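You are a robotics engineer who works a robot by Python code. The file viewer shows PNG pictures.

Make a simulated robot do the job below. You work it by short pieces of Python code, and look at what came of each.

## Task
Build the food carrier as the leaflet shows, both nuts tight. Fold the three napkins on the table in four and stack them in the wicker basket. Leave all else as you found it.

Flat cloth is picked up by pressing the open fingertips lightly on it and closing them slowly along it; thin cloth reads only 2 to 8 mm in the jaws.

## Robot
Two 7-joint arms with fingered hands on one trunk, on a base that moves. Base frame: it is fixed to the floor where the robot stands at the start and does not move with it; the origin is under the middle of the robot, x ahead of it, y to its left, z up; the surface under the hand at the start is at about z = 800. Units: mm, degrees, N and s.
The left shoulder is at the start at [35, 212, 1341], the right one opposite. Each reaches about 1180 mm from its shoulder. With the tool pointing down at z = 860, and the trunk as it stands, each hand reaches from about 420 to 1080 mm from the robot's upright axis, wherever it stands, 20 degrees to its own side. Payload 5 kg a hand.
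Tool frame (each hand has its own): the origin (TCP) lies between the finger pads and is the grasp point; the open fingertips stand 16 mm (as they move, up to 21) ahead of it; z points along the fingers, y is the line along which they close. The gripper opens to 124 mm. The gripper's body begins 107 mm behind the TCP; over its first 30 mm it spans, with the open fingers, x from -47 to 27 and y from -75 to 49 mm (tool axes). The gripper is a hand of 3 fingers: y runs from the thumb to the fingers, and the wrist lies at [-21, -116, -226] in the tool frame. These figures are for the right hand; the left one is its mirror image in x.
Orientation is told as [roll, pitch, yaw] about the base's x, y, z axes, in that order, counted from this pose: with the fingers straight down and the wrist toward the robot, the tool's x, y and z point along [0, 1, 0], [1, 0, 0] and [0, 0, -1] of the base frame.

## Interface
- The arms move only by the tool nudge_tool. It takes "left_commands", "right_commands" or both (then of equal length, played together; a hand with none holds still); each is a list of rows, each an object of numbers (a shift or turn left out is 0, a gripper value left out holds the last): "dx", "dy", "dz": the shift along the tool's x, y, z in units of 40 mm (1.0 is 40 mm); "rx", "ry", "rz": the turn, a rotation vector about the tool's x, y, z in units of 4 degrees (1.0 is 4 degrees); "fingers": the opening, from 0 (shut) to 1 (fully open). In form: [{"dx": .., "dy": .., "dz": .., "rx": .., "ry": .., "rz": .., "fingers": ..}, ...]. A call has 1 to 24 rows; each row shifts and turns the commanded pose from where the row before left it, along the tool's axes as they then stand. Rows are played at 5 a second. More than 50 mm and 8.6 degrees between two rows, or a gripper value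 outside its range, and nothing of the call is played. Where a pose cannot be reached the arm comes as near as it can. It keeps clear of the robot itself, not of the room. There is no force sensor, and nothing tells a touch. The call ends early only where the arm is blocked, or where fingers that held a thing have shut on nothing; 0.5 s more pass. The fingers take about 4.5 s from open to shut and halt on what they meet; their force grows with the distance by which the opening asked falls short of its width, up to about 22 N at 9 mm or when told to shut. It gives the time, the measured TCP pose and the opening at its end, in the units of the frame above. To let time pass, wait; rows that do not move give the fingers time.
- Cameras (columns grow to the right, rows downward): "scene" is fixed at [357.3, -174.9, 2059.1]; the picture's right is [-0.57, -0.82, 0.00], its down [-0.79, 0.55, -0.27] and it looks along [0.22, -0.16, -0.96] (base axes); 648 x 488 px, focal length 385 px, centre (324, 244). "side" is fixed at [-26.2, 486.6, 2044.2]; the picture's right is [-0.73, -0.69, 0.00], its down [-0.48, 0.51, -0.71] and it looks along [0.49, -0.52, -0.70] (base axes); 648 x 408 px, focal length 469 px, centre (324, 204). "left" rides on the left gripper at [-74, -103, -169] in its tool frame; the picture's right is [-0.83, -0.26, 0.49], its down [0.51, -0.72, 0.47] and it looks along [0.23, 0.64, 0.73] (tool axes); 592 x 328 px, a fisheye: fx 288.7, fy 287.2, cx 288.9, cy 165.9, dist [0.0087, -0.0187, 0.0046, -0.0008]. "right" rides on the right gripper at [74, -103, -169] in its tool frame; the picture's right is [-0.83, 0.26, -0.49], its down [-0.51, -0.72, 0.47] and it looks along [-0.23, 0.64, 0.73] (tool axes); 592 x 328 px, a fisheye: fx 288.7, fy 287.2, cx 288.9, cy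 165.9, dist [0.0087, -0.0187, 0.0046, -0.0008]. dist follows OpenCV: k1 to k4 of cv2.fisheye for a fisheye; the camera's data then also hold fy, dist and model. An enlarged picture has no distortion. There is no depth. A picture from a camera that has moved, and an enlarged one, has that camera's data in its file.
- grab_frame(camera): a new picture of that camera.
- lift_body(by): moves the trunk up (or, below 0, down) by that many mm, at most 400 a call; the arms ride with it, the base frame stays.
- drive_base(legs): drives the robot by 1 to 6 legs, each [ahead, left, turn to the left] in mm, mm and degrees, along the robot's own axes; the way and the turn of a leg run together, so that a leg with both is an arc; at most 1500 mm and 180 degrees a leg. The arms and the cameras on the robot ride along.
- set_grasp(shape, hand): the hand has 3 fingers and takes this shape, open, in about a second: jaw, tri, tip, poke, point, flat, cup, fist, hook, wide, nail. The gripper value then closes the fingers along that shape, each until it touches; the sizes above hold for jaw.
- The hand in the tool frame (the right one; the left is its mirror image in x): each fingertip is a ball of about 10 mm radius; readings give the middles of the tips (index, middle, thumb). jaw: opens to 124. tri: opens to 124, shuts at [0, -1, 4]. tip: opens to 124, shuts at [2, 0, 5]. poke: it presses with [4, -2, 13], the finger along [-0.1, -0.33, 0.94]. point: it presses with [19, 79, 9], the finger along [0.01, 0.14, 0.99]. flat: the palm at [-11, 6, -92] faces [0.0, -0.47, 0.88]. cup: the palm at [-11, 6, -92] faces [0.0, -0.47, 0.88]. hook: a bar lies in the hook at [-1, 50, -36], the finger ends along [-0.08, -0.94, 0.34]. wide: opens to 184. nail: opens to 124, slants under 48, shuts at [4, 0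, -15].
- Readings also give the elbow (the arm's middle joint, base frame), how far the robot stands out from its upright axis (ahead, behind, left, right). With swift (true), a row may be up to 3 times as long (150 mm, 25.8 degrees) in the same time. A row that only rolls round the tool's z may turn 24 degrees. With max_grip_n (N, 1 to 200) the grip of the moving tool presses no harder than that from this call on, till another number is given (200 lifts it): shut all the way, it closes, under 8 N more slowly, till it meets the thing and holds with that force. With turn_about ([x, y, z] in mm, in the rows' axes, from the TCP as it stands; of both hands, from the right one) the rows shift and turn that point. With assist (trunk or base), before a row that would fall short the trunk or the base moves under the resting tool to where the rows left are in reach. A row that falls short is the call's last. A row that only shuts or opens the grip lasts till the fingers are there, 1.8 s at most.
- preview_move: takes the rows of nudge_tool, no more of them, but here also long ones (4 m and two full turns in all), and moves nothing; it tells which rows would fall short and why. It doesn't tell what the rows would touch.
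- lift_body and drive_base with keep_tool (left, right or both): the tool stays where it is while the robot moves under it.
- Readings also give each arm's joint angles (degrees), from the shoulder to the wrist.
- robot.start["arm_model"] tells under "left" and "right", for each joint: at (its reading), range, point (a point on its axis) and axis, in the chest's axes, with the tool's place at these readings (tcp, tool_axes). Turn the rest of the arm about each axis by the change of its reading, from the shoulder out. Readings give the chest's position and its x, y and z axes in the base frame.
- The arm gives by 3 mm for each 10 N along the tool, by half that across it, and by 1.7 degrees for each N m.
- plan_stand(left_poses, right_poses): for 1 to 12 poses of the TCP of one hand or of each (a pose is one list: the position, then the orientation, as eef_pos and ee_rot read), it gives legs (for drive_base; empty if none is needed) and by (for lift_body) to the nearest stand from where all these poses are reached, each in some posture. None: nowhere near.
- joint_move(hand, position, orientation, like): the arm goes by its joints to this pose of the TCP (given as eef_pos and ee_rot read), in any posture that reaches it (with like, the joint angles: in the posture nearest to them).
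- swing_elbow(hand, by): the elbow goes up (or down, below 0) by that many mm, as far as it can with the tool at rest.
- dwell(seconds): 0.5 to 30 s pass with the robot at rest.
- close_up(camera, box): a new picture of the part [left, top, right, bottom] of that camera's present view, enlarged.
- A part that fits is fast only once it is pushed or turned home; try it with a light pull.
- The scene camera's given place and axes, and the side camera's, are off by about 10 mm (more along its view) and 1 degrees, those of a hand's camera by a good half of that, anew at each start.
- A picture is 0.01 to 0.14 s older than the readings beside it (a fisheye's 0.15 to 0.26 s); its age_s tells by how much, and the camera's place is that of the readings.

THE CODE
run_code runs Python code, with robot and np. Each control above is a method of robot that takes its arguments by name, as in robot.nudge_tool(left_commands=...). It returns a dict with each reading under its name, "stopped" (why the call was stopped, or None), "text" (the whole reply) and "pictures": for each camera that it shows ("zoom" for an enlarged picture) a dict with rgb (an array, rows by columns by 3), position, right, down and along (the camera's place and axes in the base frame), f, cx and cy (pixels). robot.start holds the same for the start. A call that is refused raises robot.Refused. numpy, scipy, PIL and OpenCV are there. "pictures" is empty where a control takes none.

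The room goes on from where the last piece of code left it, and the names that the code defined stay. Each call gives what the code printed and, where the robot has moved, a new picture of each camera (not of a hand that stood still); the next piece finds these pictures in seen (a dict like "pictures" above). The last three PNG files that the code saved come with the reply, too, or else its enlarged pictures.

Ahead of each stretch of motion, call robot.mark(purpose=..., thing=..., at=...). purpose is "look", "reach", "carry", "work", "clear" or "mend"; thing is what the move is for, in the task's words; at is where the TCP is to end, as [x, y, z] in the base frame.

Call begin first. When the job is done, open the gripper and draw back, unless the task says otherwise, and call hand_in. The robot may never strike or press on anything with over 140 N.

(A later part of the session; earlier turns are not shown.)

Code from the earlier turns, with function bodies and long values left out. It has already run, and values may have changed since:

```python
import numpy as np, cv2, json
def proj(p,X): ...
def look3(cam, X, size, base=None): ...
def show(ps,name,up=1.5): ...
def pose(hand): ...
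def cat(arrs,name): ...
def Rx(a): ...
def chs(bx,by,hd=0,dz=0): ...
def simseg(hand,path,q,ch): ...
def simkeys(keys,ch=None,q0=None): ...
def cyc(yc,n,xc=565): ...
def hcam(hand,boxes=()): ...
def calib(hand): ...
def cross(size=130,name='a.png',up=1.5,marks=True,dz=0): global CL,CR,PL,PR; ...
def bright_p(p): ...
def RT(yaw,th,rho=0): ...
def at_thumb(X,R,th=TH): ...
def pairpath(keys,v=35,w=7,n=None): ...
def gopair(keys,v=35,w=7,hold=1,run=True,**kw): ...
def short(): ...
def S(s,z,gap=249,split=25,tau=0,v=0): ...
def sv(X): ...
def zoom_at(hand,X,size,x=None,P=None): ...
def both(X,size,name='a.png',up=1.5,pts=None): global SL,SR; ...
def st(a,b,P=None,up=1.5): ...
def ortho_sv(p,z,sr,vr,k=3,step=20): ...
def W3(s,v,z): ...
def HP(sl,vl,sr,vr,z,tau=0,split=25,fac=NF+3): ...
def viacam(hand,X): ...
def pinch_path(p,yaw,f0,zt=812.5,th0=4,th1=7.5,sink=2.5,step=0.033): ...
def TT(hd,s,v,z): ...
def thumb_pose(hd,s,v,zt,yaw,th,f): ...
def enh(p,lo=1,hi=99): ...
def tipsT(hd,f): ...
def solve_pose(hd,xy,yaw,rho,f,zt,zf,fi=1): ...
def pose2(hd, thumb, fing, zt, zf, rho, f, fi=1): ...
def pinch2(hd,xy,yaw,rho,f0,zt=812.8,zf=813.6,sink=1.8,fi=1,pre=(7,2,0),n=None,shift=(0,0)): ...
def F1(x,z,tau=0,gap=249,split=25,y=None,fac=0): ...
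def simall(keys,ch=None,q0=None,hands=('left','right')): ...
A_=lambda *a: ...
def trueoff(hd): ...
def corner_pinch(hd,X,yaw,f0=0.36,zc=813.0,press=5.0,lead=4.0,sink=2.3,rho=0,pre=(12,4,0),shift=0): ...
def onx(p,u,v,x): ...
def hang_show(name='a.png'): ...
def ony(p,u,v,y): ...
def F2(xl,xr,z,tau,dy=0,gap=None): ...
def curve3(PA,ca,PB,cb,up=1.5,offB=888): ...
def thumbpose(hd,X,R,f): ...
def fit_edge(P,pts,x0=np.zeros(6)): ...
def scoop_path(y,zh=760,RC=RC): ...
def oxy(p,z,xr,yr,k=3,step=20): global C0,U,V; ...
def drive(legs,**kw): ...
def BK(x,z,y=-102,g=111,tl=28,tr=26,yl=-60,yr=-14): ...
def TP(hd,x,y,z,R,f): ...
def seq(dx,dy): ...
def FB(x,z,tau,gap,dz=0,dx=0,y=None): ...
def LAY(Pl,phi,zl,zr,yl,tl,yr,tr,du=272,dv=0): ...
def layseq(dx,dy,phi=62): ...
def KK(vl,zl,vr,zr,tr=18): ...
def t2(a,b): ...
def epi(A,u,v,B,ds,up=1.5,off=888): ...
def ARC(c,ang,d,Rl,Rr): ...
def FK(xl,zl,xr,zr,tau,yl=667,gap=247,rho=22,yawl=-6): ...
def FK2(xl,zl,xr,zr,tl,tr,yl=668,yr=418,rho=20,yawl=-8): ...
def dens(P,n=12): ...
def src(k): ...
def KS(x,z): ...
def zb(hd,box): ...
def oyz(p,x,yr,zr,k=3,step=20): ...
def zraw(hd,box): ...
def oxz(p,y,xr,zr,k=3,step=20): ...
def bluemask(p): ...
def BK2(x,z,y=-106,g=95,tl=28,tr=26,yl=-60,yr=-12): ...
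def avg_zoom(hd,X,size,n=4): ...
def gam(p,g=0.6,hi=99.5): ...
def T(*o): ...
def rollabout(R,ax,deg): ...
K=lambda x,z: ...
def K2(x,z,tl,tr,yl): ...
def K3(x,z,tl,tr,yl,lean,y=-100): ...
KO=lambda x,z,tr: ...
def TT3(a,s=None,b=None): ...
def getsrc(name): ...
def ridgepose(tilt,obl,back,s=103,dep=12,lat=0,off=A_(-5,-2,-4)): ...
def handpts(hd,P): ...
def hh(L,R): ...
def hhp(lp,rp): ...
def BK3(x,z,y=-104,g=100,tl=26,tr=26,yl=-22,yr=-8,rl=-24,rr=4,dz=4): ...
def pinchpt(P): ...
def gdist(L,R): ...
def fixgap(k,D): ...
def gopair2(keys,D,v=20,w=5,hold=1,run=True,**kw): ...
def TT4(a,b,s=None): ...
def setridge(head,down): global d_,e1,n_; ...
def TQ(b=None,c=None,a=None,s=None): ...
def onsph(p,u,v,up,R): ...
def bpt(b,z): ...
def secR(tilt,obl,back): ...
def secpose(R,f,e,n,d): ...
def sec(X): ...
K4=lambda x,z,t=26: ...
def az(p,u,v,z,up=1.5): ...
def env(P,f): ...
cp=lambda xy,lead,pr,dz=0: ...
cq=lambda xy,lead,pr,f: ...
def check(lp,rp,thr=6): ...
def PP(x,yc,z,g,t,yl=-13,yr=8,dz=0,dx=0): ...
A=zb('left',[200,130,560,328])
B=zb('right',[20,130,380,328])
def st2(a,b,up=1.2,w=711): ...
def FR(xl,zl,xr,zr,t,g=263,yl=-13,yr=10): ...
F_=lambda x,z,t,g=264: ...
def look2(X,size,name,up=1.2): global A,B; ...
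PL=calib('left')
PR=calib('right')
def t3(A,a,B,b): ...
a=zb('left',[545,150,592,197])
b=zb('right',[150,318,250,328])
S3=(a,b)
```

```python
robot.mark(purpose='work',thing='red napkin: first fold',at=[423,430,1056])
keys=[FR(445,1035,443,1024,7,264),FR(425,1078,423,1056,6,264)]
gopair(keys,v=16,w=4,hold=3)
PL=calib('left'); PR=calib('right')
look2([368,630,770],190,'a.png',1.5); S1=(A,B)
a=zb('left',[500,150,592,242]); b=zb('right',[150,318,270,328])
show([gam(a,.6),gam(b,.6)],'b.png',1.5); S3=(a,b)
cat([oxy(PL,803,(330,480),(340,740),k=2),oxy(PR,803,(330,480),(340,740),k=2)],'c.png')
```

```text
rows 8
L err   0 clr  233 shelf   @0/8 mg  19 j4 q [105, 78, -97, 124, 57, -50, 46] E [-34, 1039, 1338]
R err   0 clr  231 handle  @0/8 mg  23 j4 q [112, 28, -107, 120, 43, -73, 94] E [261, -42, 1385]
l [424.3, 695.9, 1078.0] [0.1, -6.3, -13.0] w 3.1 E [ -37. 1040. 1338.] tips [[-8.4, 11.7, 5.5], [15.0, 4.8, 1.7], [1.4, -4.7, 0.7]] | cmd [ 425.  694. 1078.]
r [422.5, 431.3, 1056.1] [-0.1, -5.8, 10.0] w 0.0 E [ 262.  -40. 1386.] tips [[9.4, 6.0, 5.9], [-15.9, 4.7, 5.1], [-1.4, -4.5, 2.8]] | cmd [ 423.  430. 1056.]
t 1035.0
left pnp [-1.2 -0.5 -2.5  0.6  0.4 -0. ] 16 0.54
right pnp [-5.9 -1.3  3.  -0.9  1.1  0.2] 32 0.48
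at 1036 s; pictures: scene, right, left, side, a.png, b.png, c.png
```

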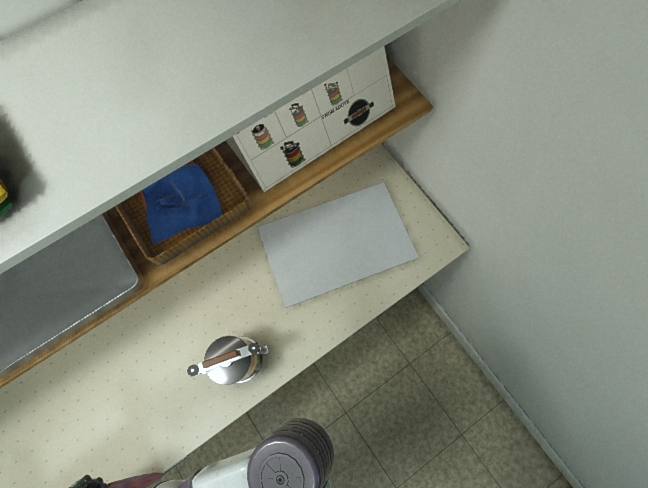

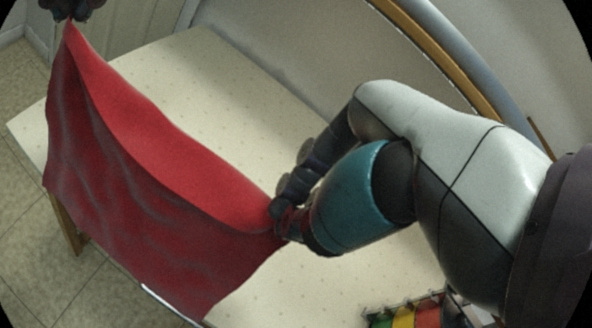

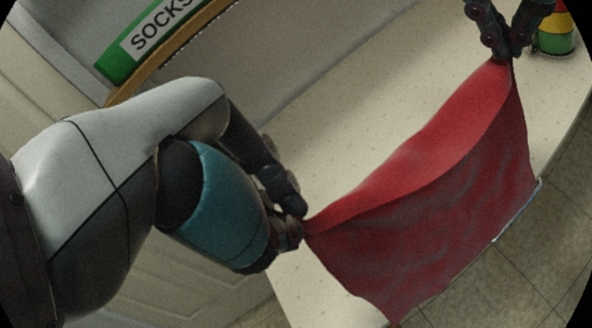

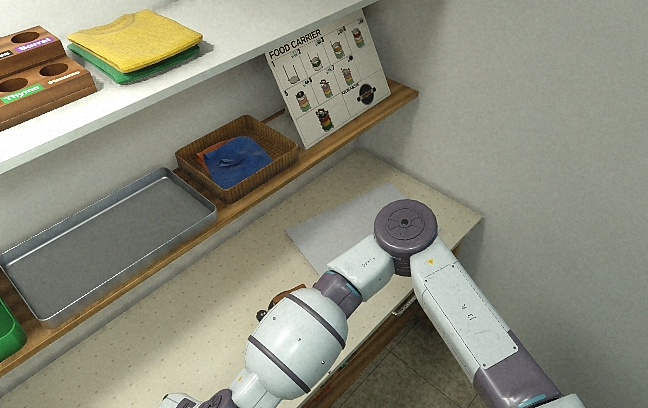

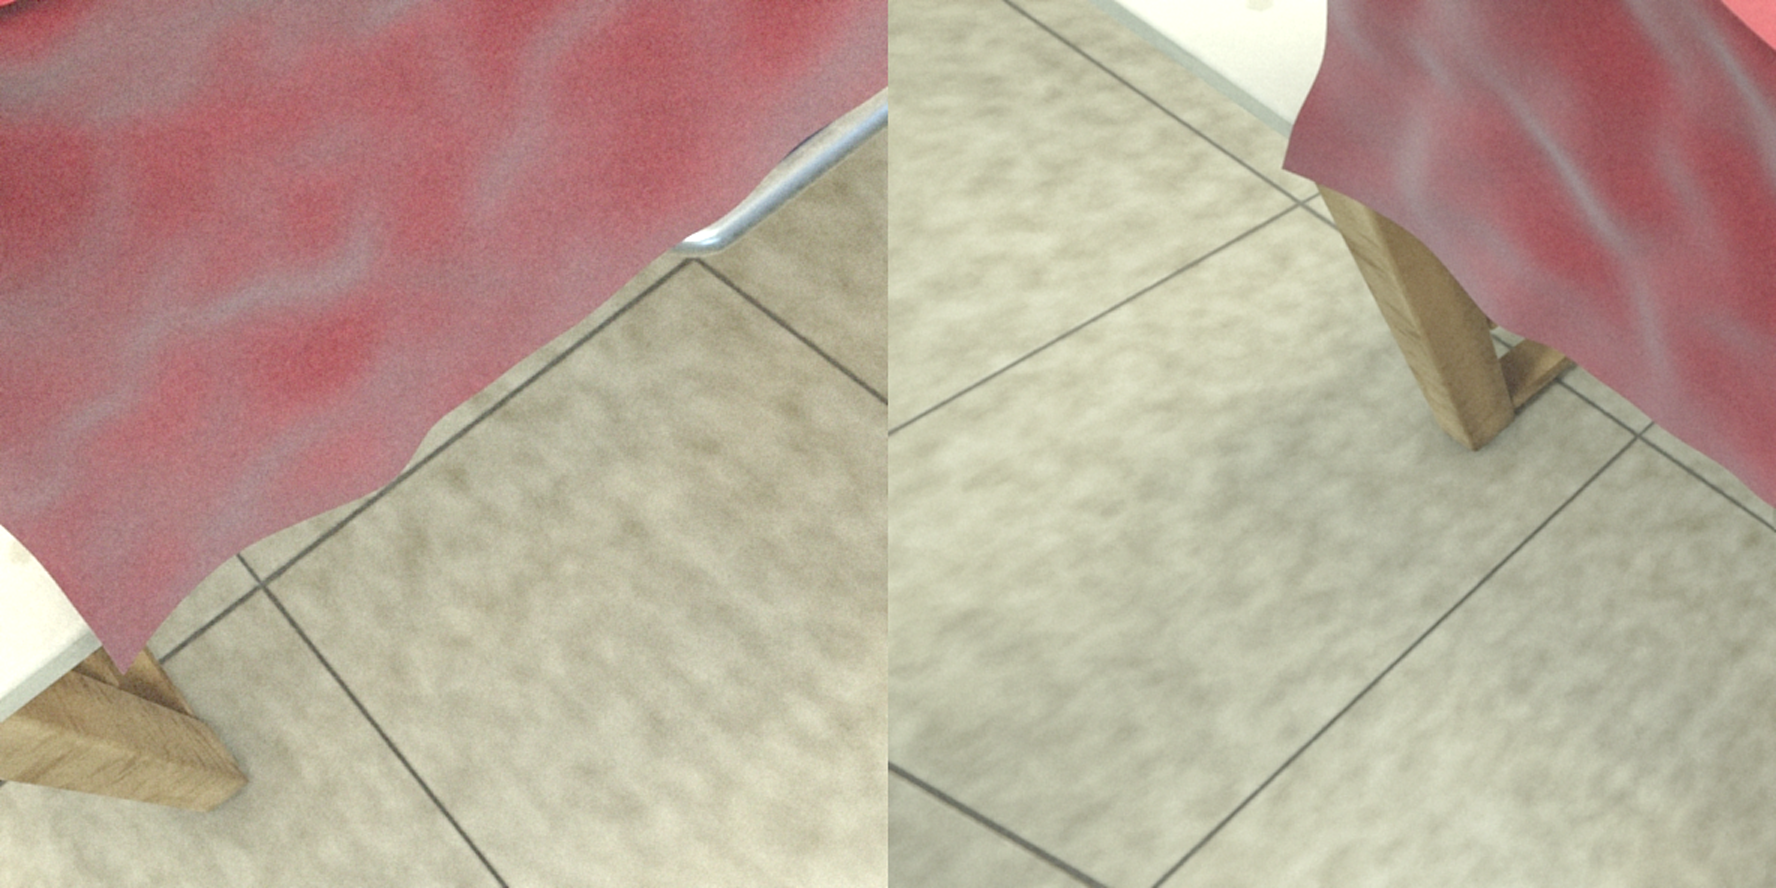

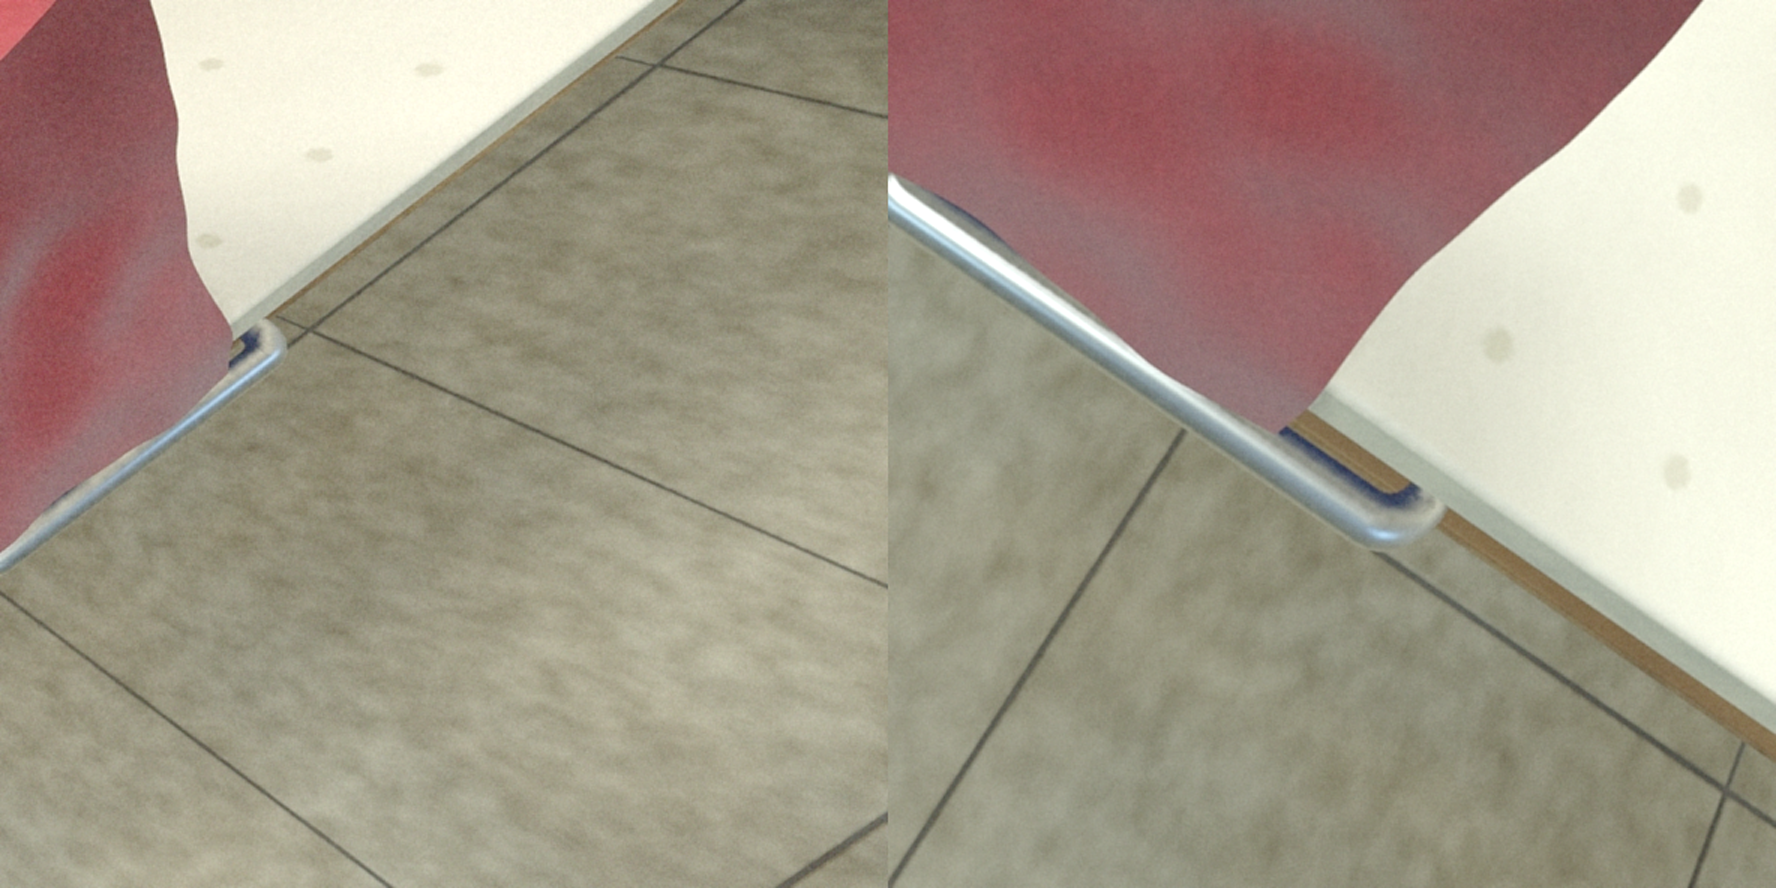

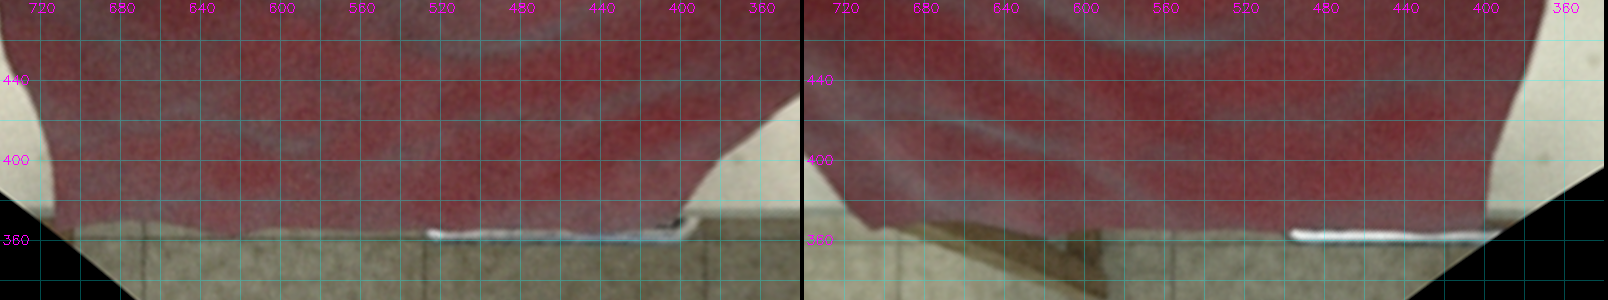

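```python
t3(S1[0],(124,674),S1[1],(1283,167))
t3(S3[0],(227,368),S3[1],(1279,433))
t3(S3[0],(282,345),S3[1],(1385,545))
```

```text
[366.5 714.7 787.2] [0.9, 0.9]
[371.9 393.7 766. ] [0.1, 0.1]
[374.9 347.4 718.5] [0.6, 0.6]
at 1036 s; pictures: none, as the robot has not moved
```

```python
yc=569
keys=[FR(408,1064,407,1055,6,264),FR(408,1051,406,1051,6,264)]
gopair(keys,v=10,w=4,hold=3)
PL=calib('left'); PR=calib('right')
look2([368,650,770],170,'a.png',1.5); S1=(A,B)
a=zb('left',[480,150,572,242]); b=zb('right',[150,318,270,328])
show([gam(a,.6),gam(b,.6)],'b.png',1.5); S3=(a,b)
cat([oxy(PL,803,(330,480),(340,740),k=2),oxy(PR,803,(330,480),(340,740),k=2)],'c.png')
```

```text
rows 5
L err   0 clr  265 shelf   @0/5 mg  18 j4 q [103, 80, -99, 126, 53, -48, 47] E [-50, 1044, 1332]
R err   0 clr  266 shelf   @0/5 mg  22 j4 q [112, 27, -107, 122, 43, -75, 96] E [265, -35, 1382]
l [407.0, 702.7, 1050.4] [0.1, -6.3, -13.0] w 3.1 E [ -52. 1044. 1331.] tips [[-8.4, 11.7, 5.5], [15.0, 4.8, 1.7], [1.4, -4.7, 0.7]] | cmd [ 408.  701. 1051.]
r [405.6, 438.2, 1051.7] [-0.1, -5.8, 10.0] w 0.0 E [ 265.  -34. 1380.] tips [[9.4, 6.0, 5.9], [-15.9, 4.7, 5.1], [-1.4, -4.5, 2.8]] | cmd [ 406.  437. 1051.]
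t 1037.2
left pnp [-1.   1.2 -3.   0.3  0.4 -0.1] 19 0.45
right pnp [-5.6 -1.3  3.6 -0.9  1.1  0.3] 28 0.48
at 1037 s; pictures: scene, right, left, side, a.png, b.png, c.png
```

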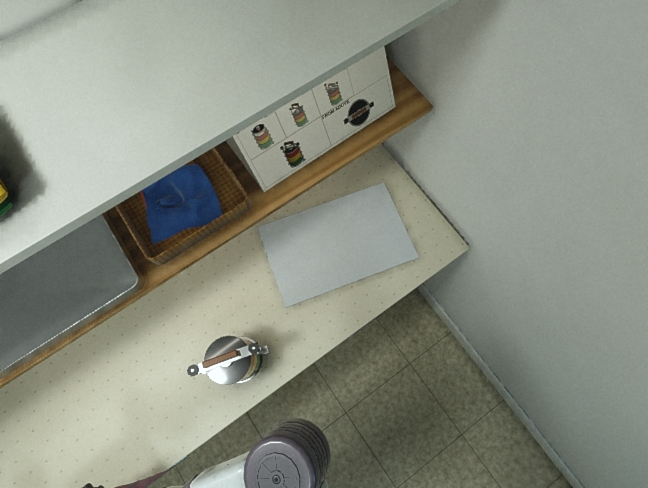

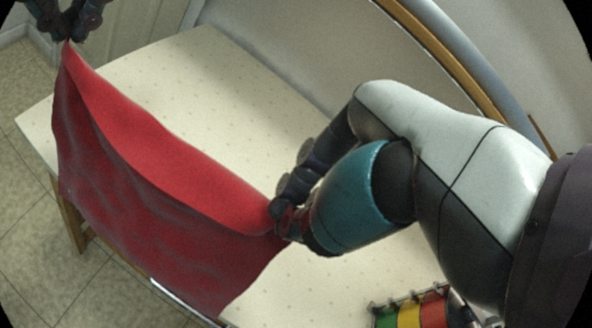

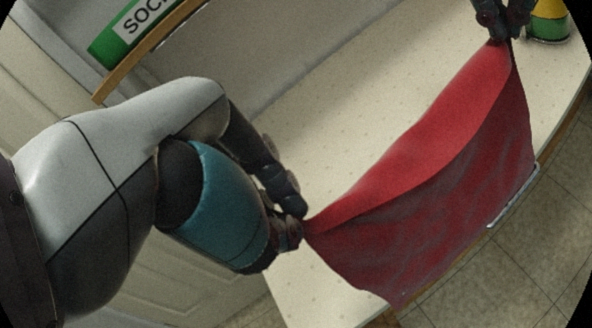

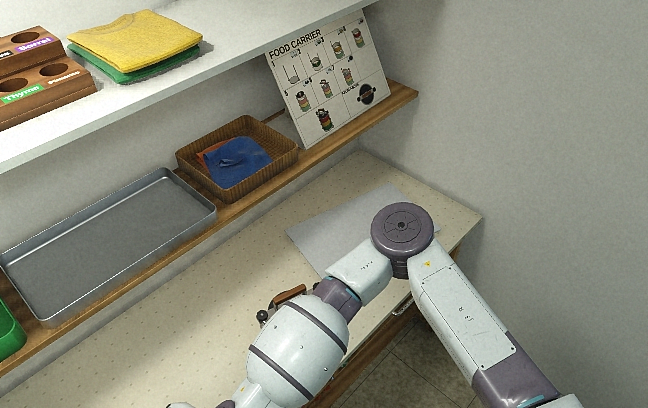

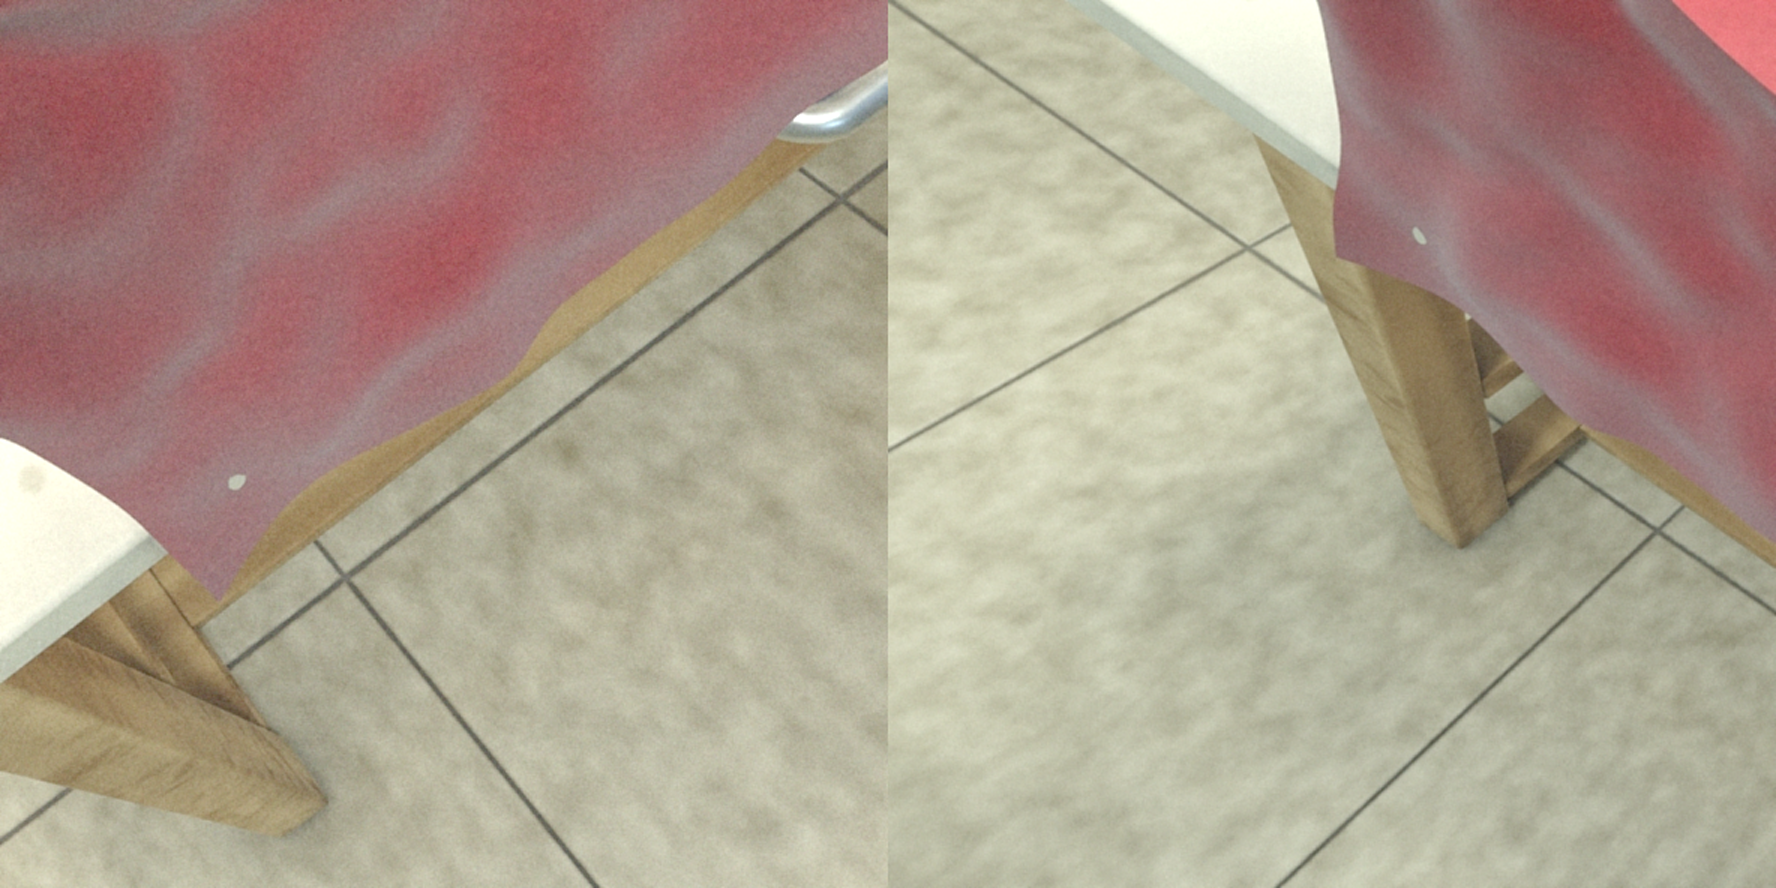

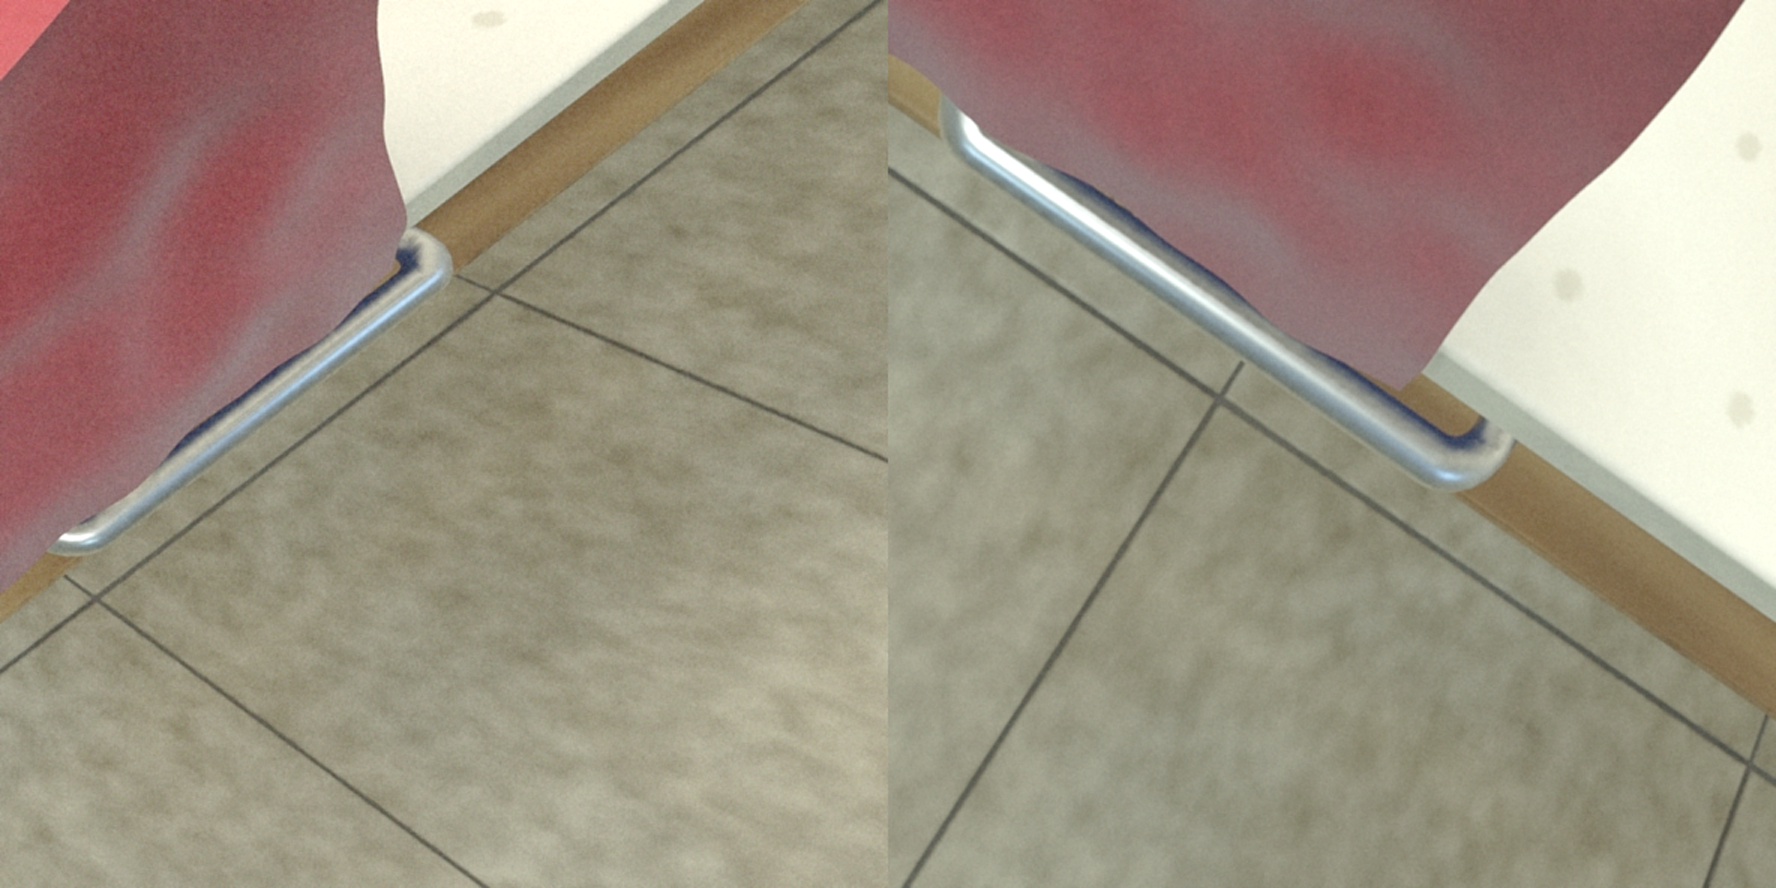

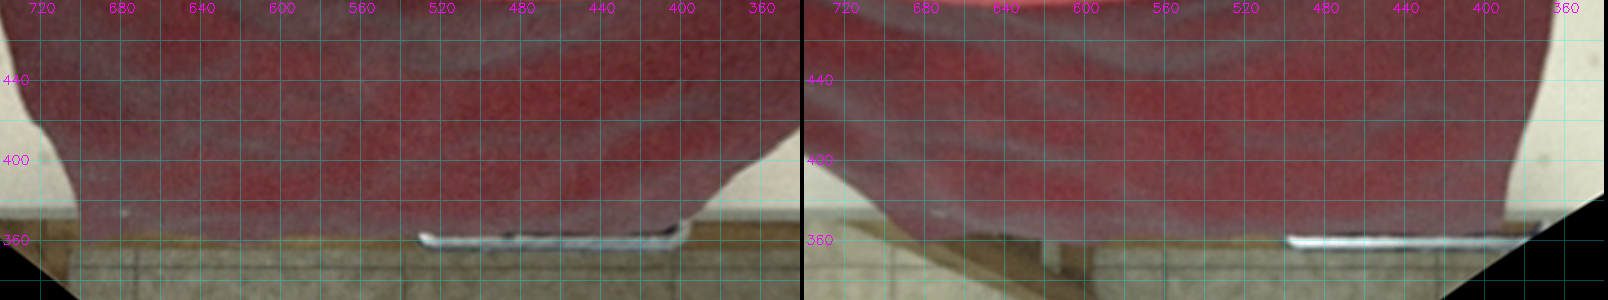

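```python
t3(S1[0],(219,601),S1[1],(1337,257))
t3(S1[0],(237,482),S1[1],(1419,236))
t3(S3[0],(396,262),S3[1],(1405,390))
```

```text
[367.5 702.7 753.2] [0.3, 0.3]
[376.7 678.4 788.6] [0.3, 0.3]
[375.6 379.4 758.4] [0.3, 0.3]
at 1037 s; pictures: none, as the robot has not moved
```

```python
robot.mark(purpose='work',thing='red napkin: first fold',at=[378,437,864])
keys=[F_(440,1043,6),F_(470,1015,8),F_(490,980,10),F_(495,945,11),F_(442,917,8),F_(397,888,6),F_(378,865,5)]
gopair(keys,v=17,w=4,hold=2)
PL=calib('left'); PR=calib('right')
look2([400,545,810],330,'a.png',1.5); S1=(A,B)
cat([oxy(PL,805,(320,530),(340,740),k=2),oxy(PR,805,(320,530),(340,740),k=2)],'c.png')
```

```text
rows 19
L err   0 clr  210 shelf   @6/19 mg  19 j4 q [84, 76, -103, 120, 26, -37, 65] E [-26, 1033, 1280]
R err   0 clr  193 handle  @9/19 mg  23 j4 q [96, 24, -115, 116, 24, -72, 103] E [266, -14, 1255]
l [378.4, 702.2, 864.5] [0.2, -5.1, -12.9] w 3.1 E [ -25. 1033. 1282.] tips [[-8.4, 11.7, 5.5], [15.0, 4.8, 1.7], [1.4, -4.7, 0.7]] | cmd [379. 701. 865.]
r [376.5, 437.8, 866.7] [0.1, -5.1, 9.9] w 0.0 E [ 267.  -12. 1258.] tips [[9.4, 6.0, 5.9], [-15.9, 4.7, 5.1], [-1.4, -4.5, 2.8]] | cmd [377. 437. 866.]
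t 1041.5
left pnp [-3.7  0.4 -2.   0.2  0.3 -0.2] 24 0.31
right pnp [-8.2 -2.8  1.6 -0.8  0.8  0.4] 32 0.44
at 1046 s; pictures: scene, right, left, side, a.png, c.png
```

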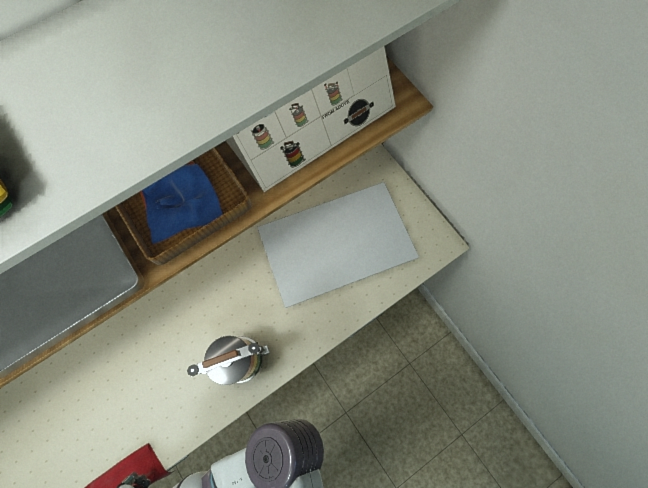

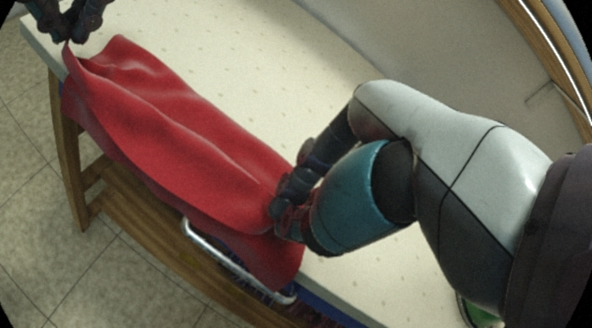

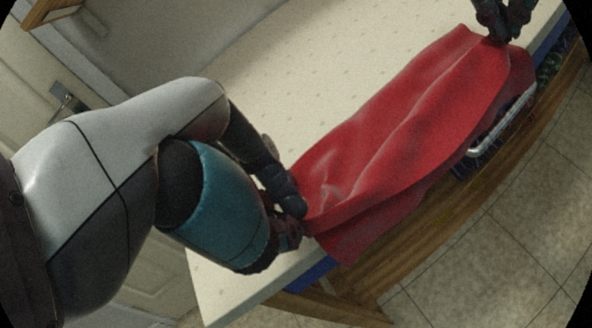

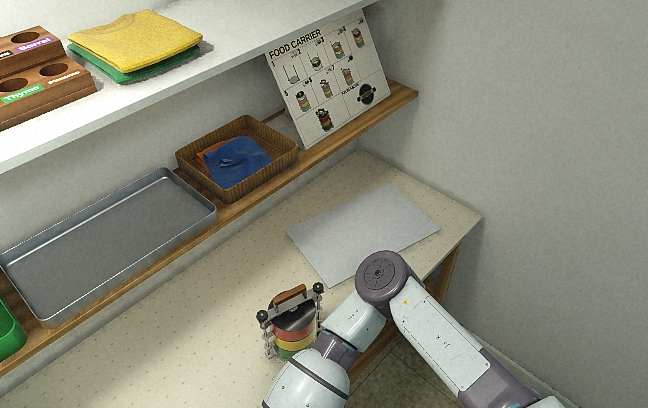

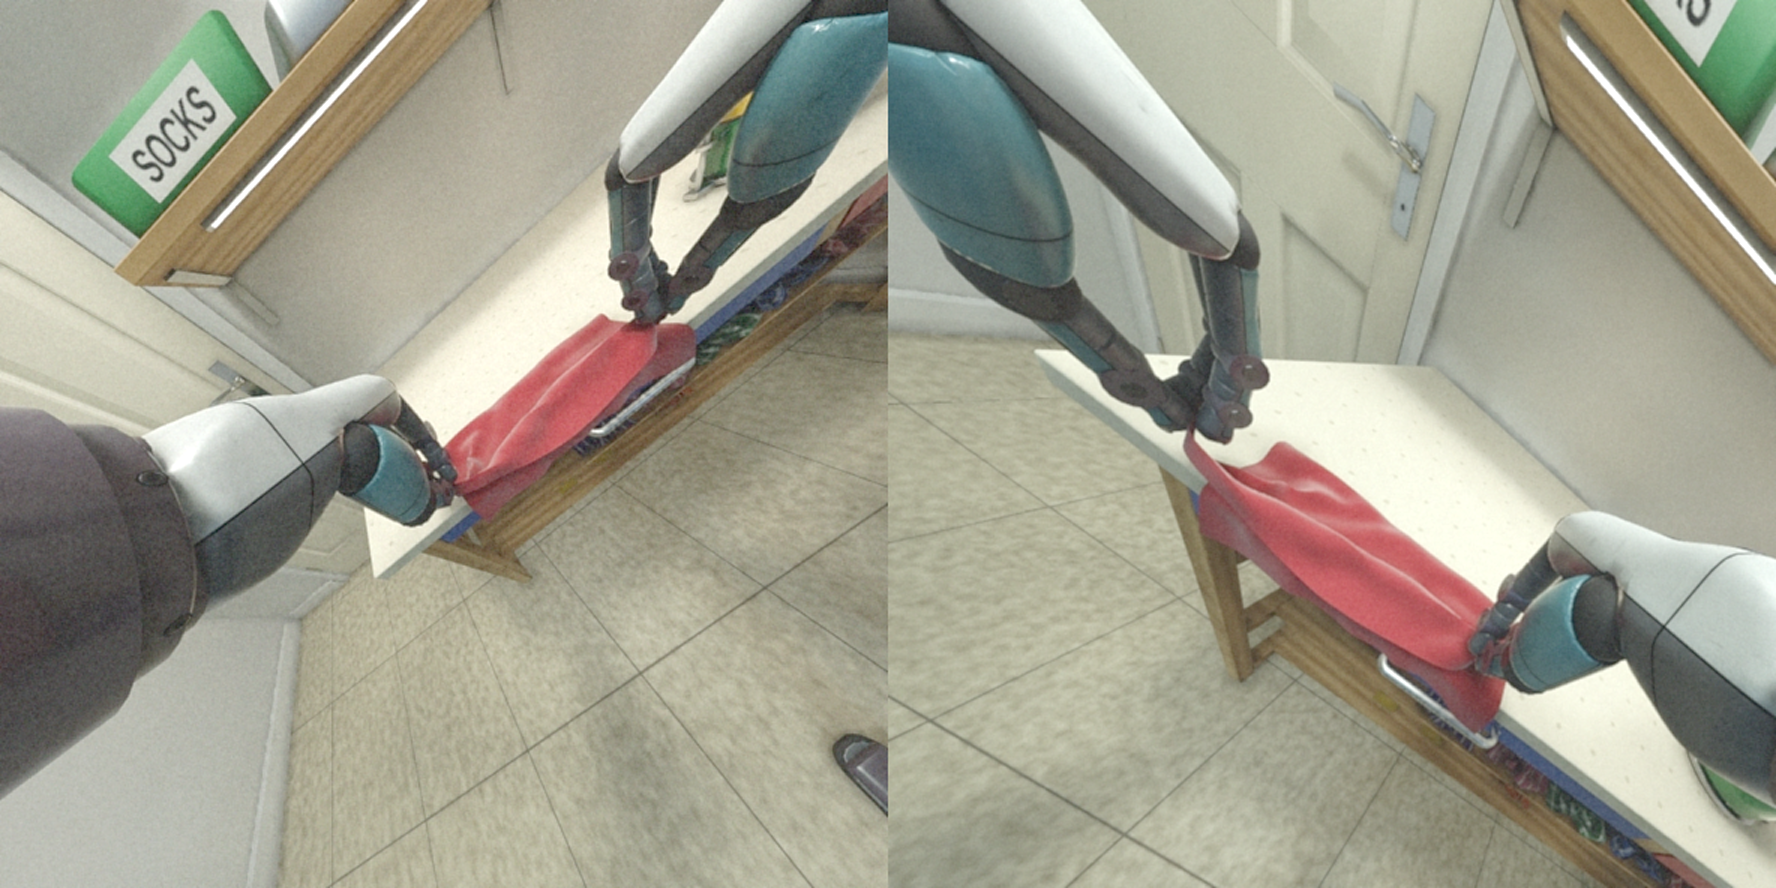

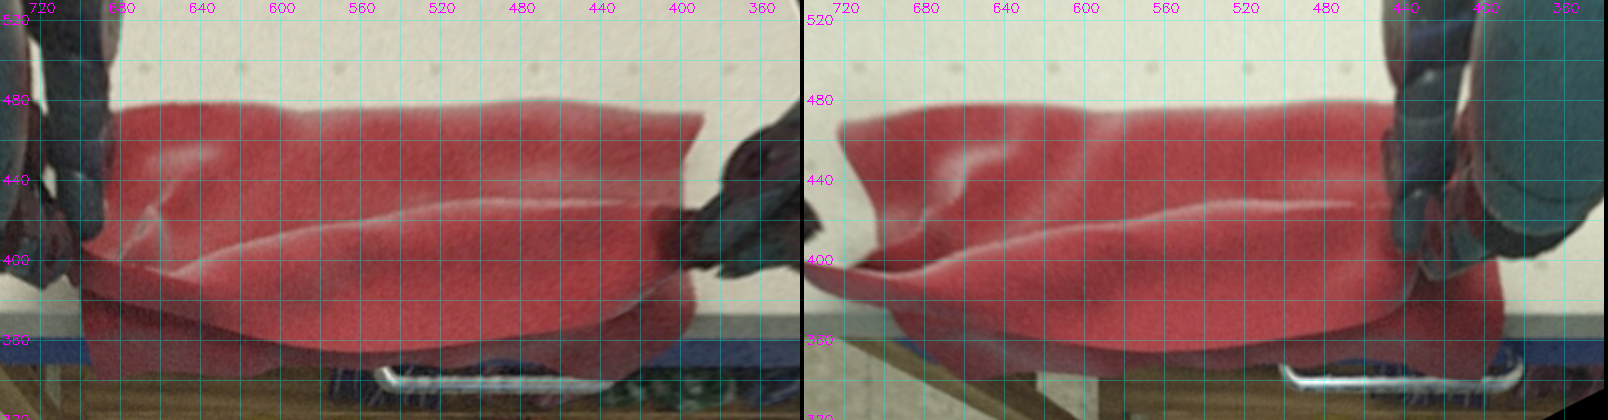

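```python
keys=[F_(373,843,5),F_(375,827,5)]
gopair(keys,v=11,w=4,hold=2)
PL=calib('left'); PR=calib('right')
look2([385,545,795],200,'a.png',1.5); S1=(A,B)
cat([oxy(PL,805,(320,530),(340,740),k=2),oxy(PR,805,(320,530),(340,740),k=2)],'c.png')
cat([oyz(PL,368,(340,740),(720,840),k=2),oyz(PR,368,(340,740),(720,840),k=2)],'b.png')
```

```text
rows 5
L err   0 clr  350 shelf   @0/5 mg  24 j4 q [82, 74, -104, 117, 19, -35, 70] E [-15, 1027, 1267]
R err   0 clr  205 carrier1@4/5 mg  28 j4 q [93, 23, -117, 113, 21, -71, 105] E [264, -7, 1234]
l [375.4, 701.7, 826.6] [0.2, -5.1, -12.9] w 3.1 E [ -16. 1027. 1266.] tips [[-8.4, 11.7, 5.5], [15.0, 4.8, 1.7], [1.4, -4.7, 0.7]] | cmd [376. 701. 827.]
r [373.3, 438.1, 829.0] [0.1, -5.1, 9.9] w 0.0 E [ 264.   -6. 1233.] tips [[9.4, 6.0, 5.9], [-15.9, 4.7, 5.1], [-0.6, -2.7, 3.5]] | cmd [374. 437. 828.]
t 1048.1
left pnp [-4.   0.7 -2.6  0.2  0.2 -0.3] 19 0.47
right pnp [-8.4 -2.7  0.7 -0.8  0.7  0.4] 25 0.68
at 1048 s; pictures: scene, right, left, side, a.png, c.png, b.png
```

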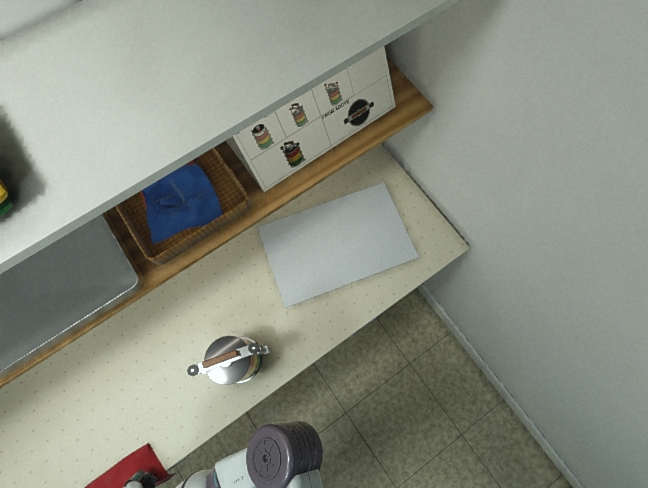

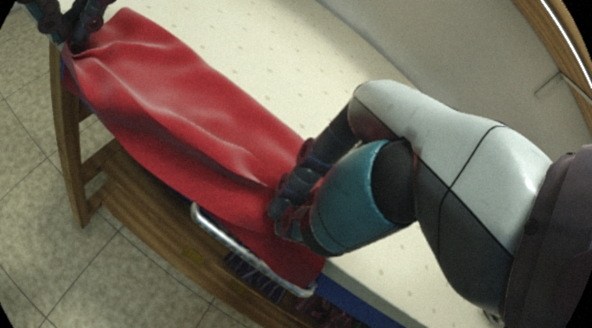

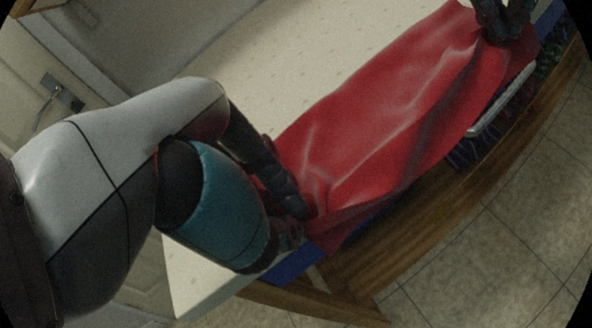

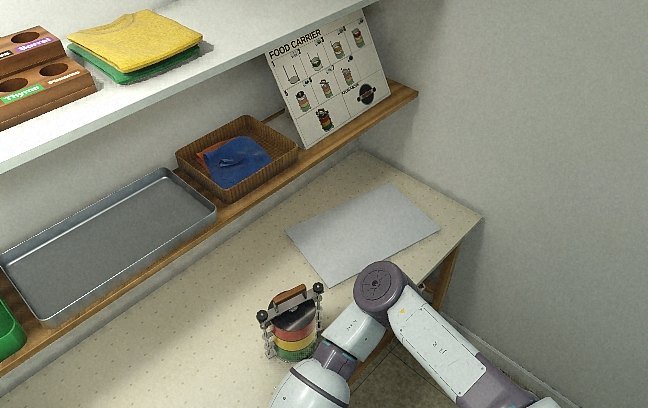

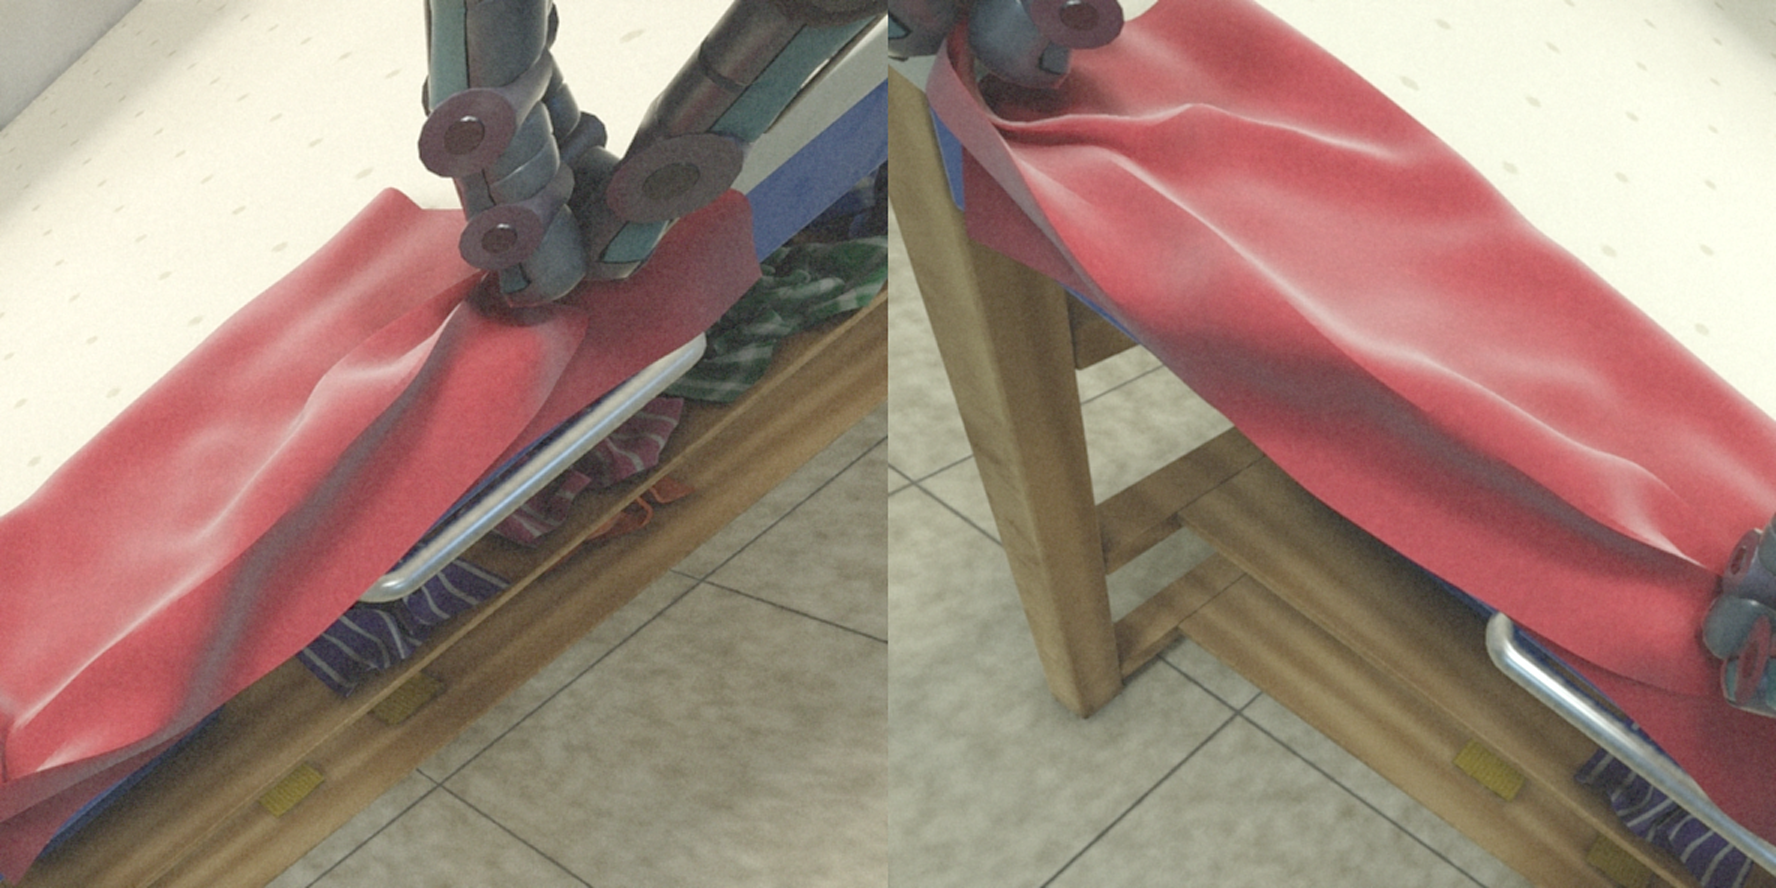

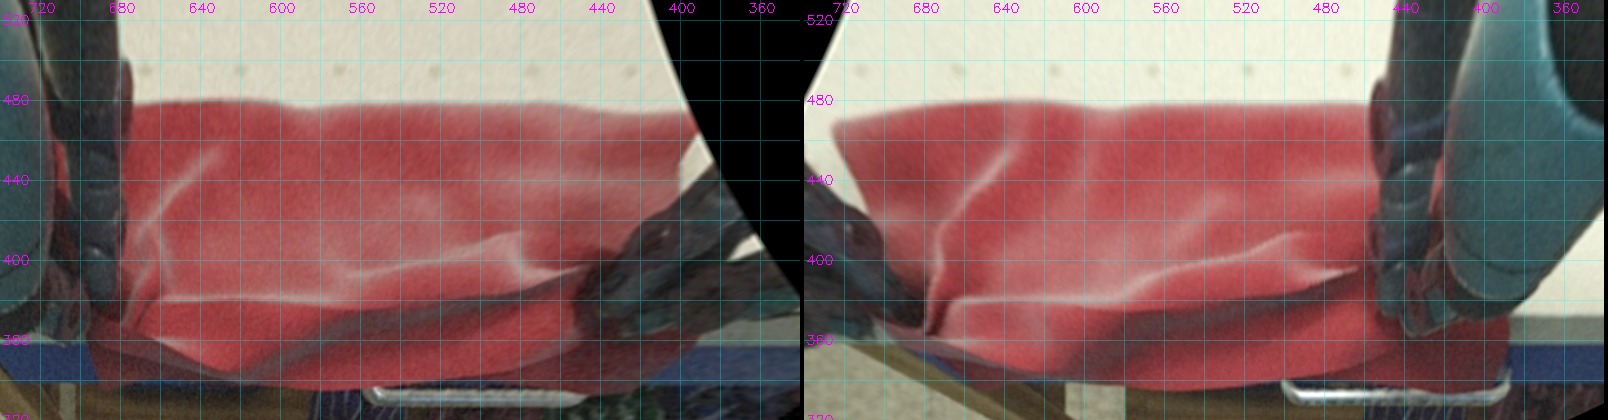

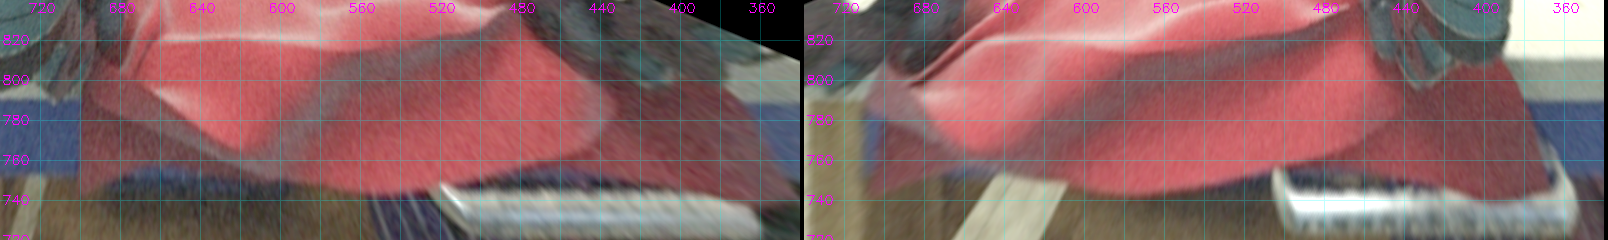

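```python
gl=pose('left')[0]+[-8,-1,-3]; gr=pose('right')[0]+[-6,-2,-4.5]
look2(gr+[0,0,-10],90,'a.png',1.5); S2=(A,B)
look2(gl+[0,-8,-10],90,'b.png',1.5); S1=(A,B)
zs=look3('scene',[420,420,805],160); show([gam(zs,.6)],'c.png',1.3)
```

```text
at 1048 s; pictures: a.png, b.png, c.png
```

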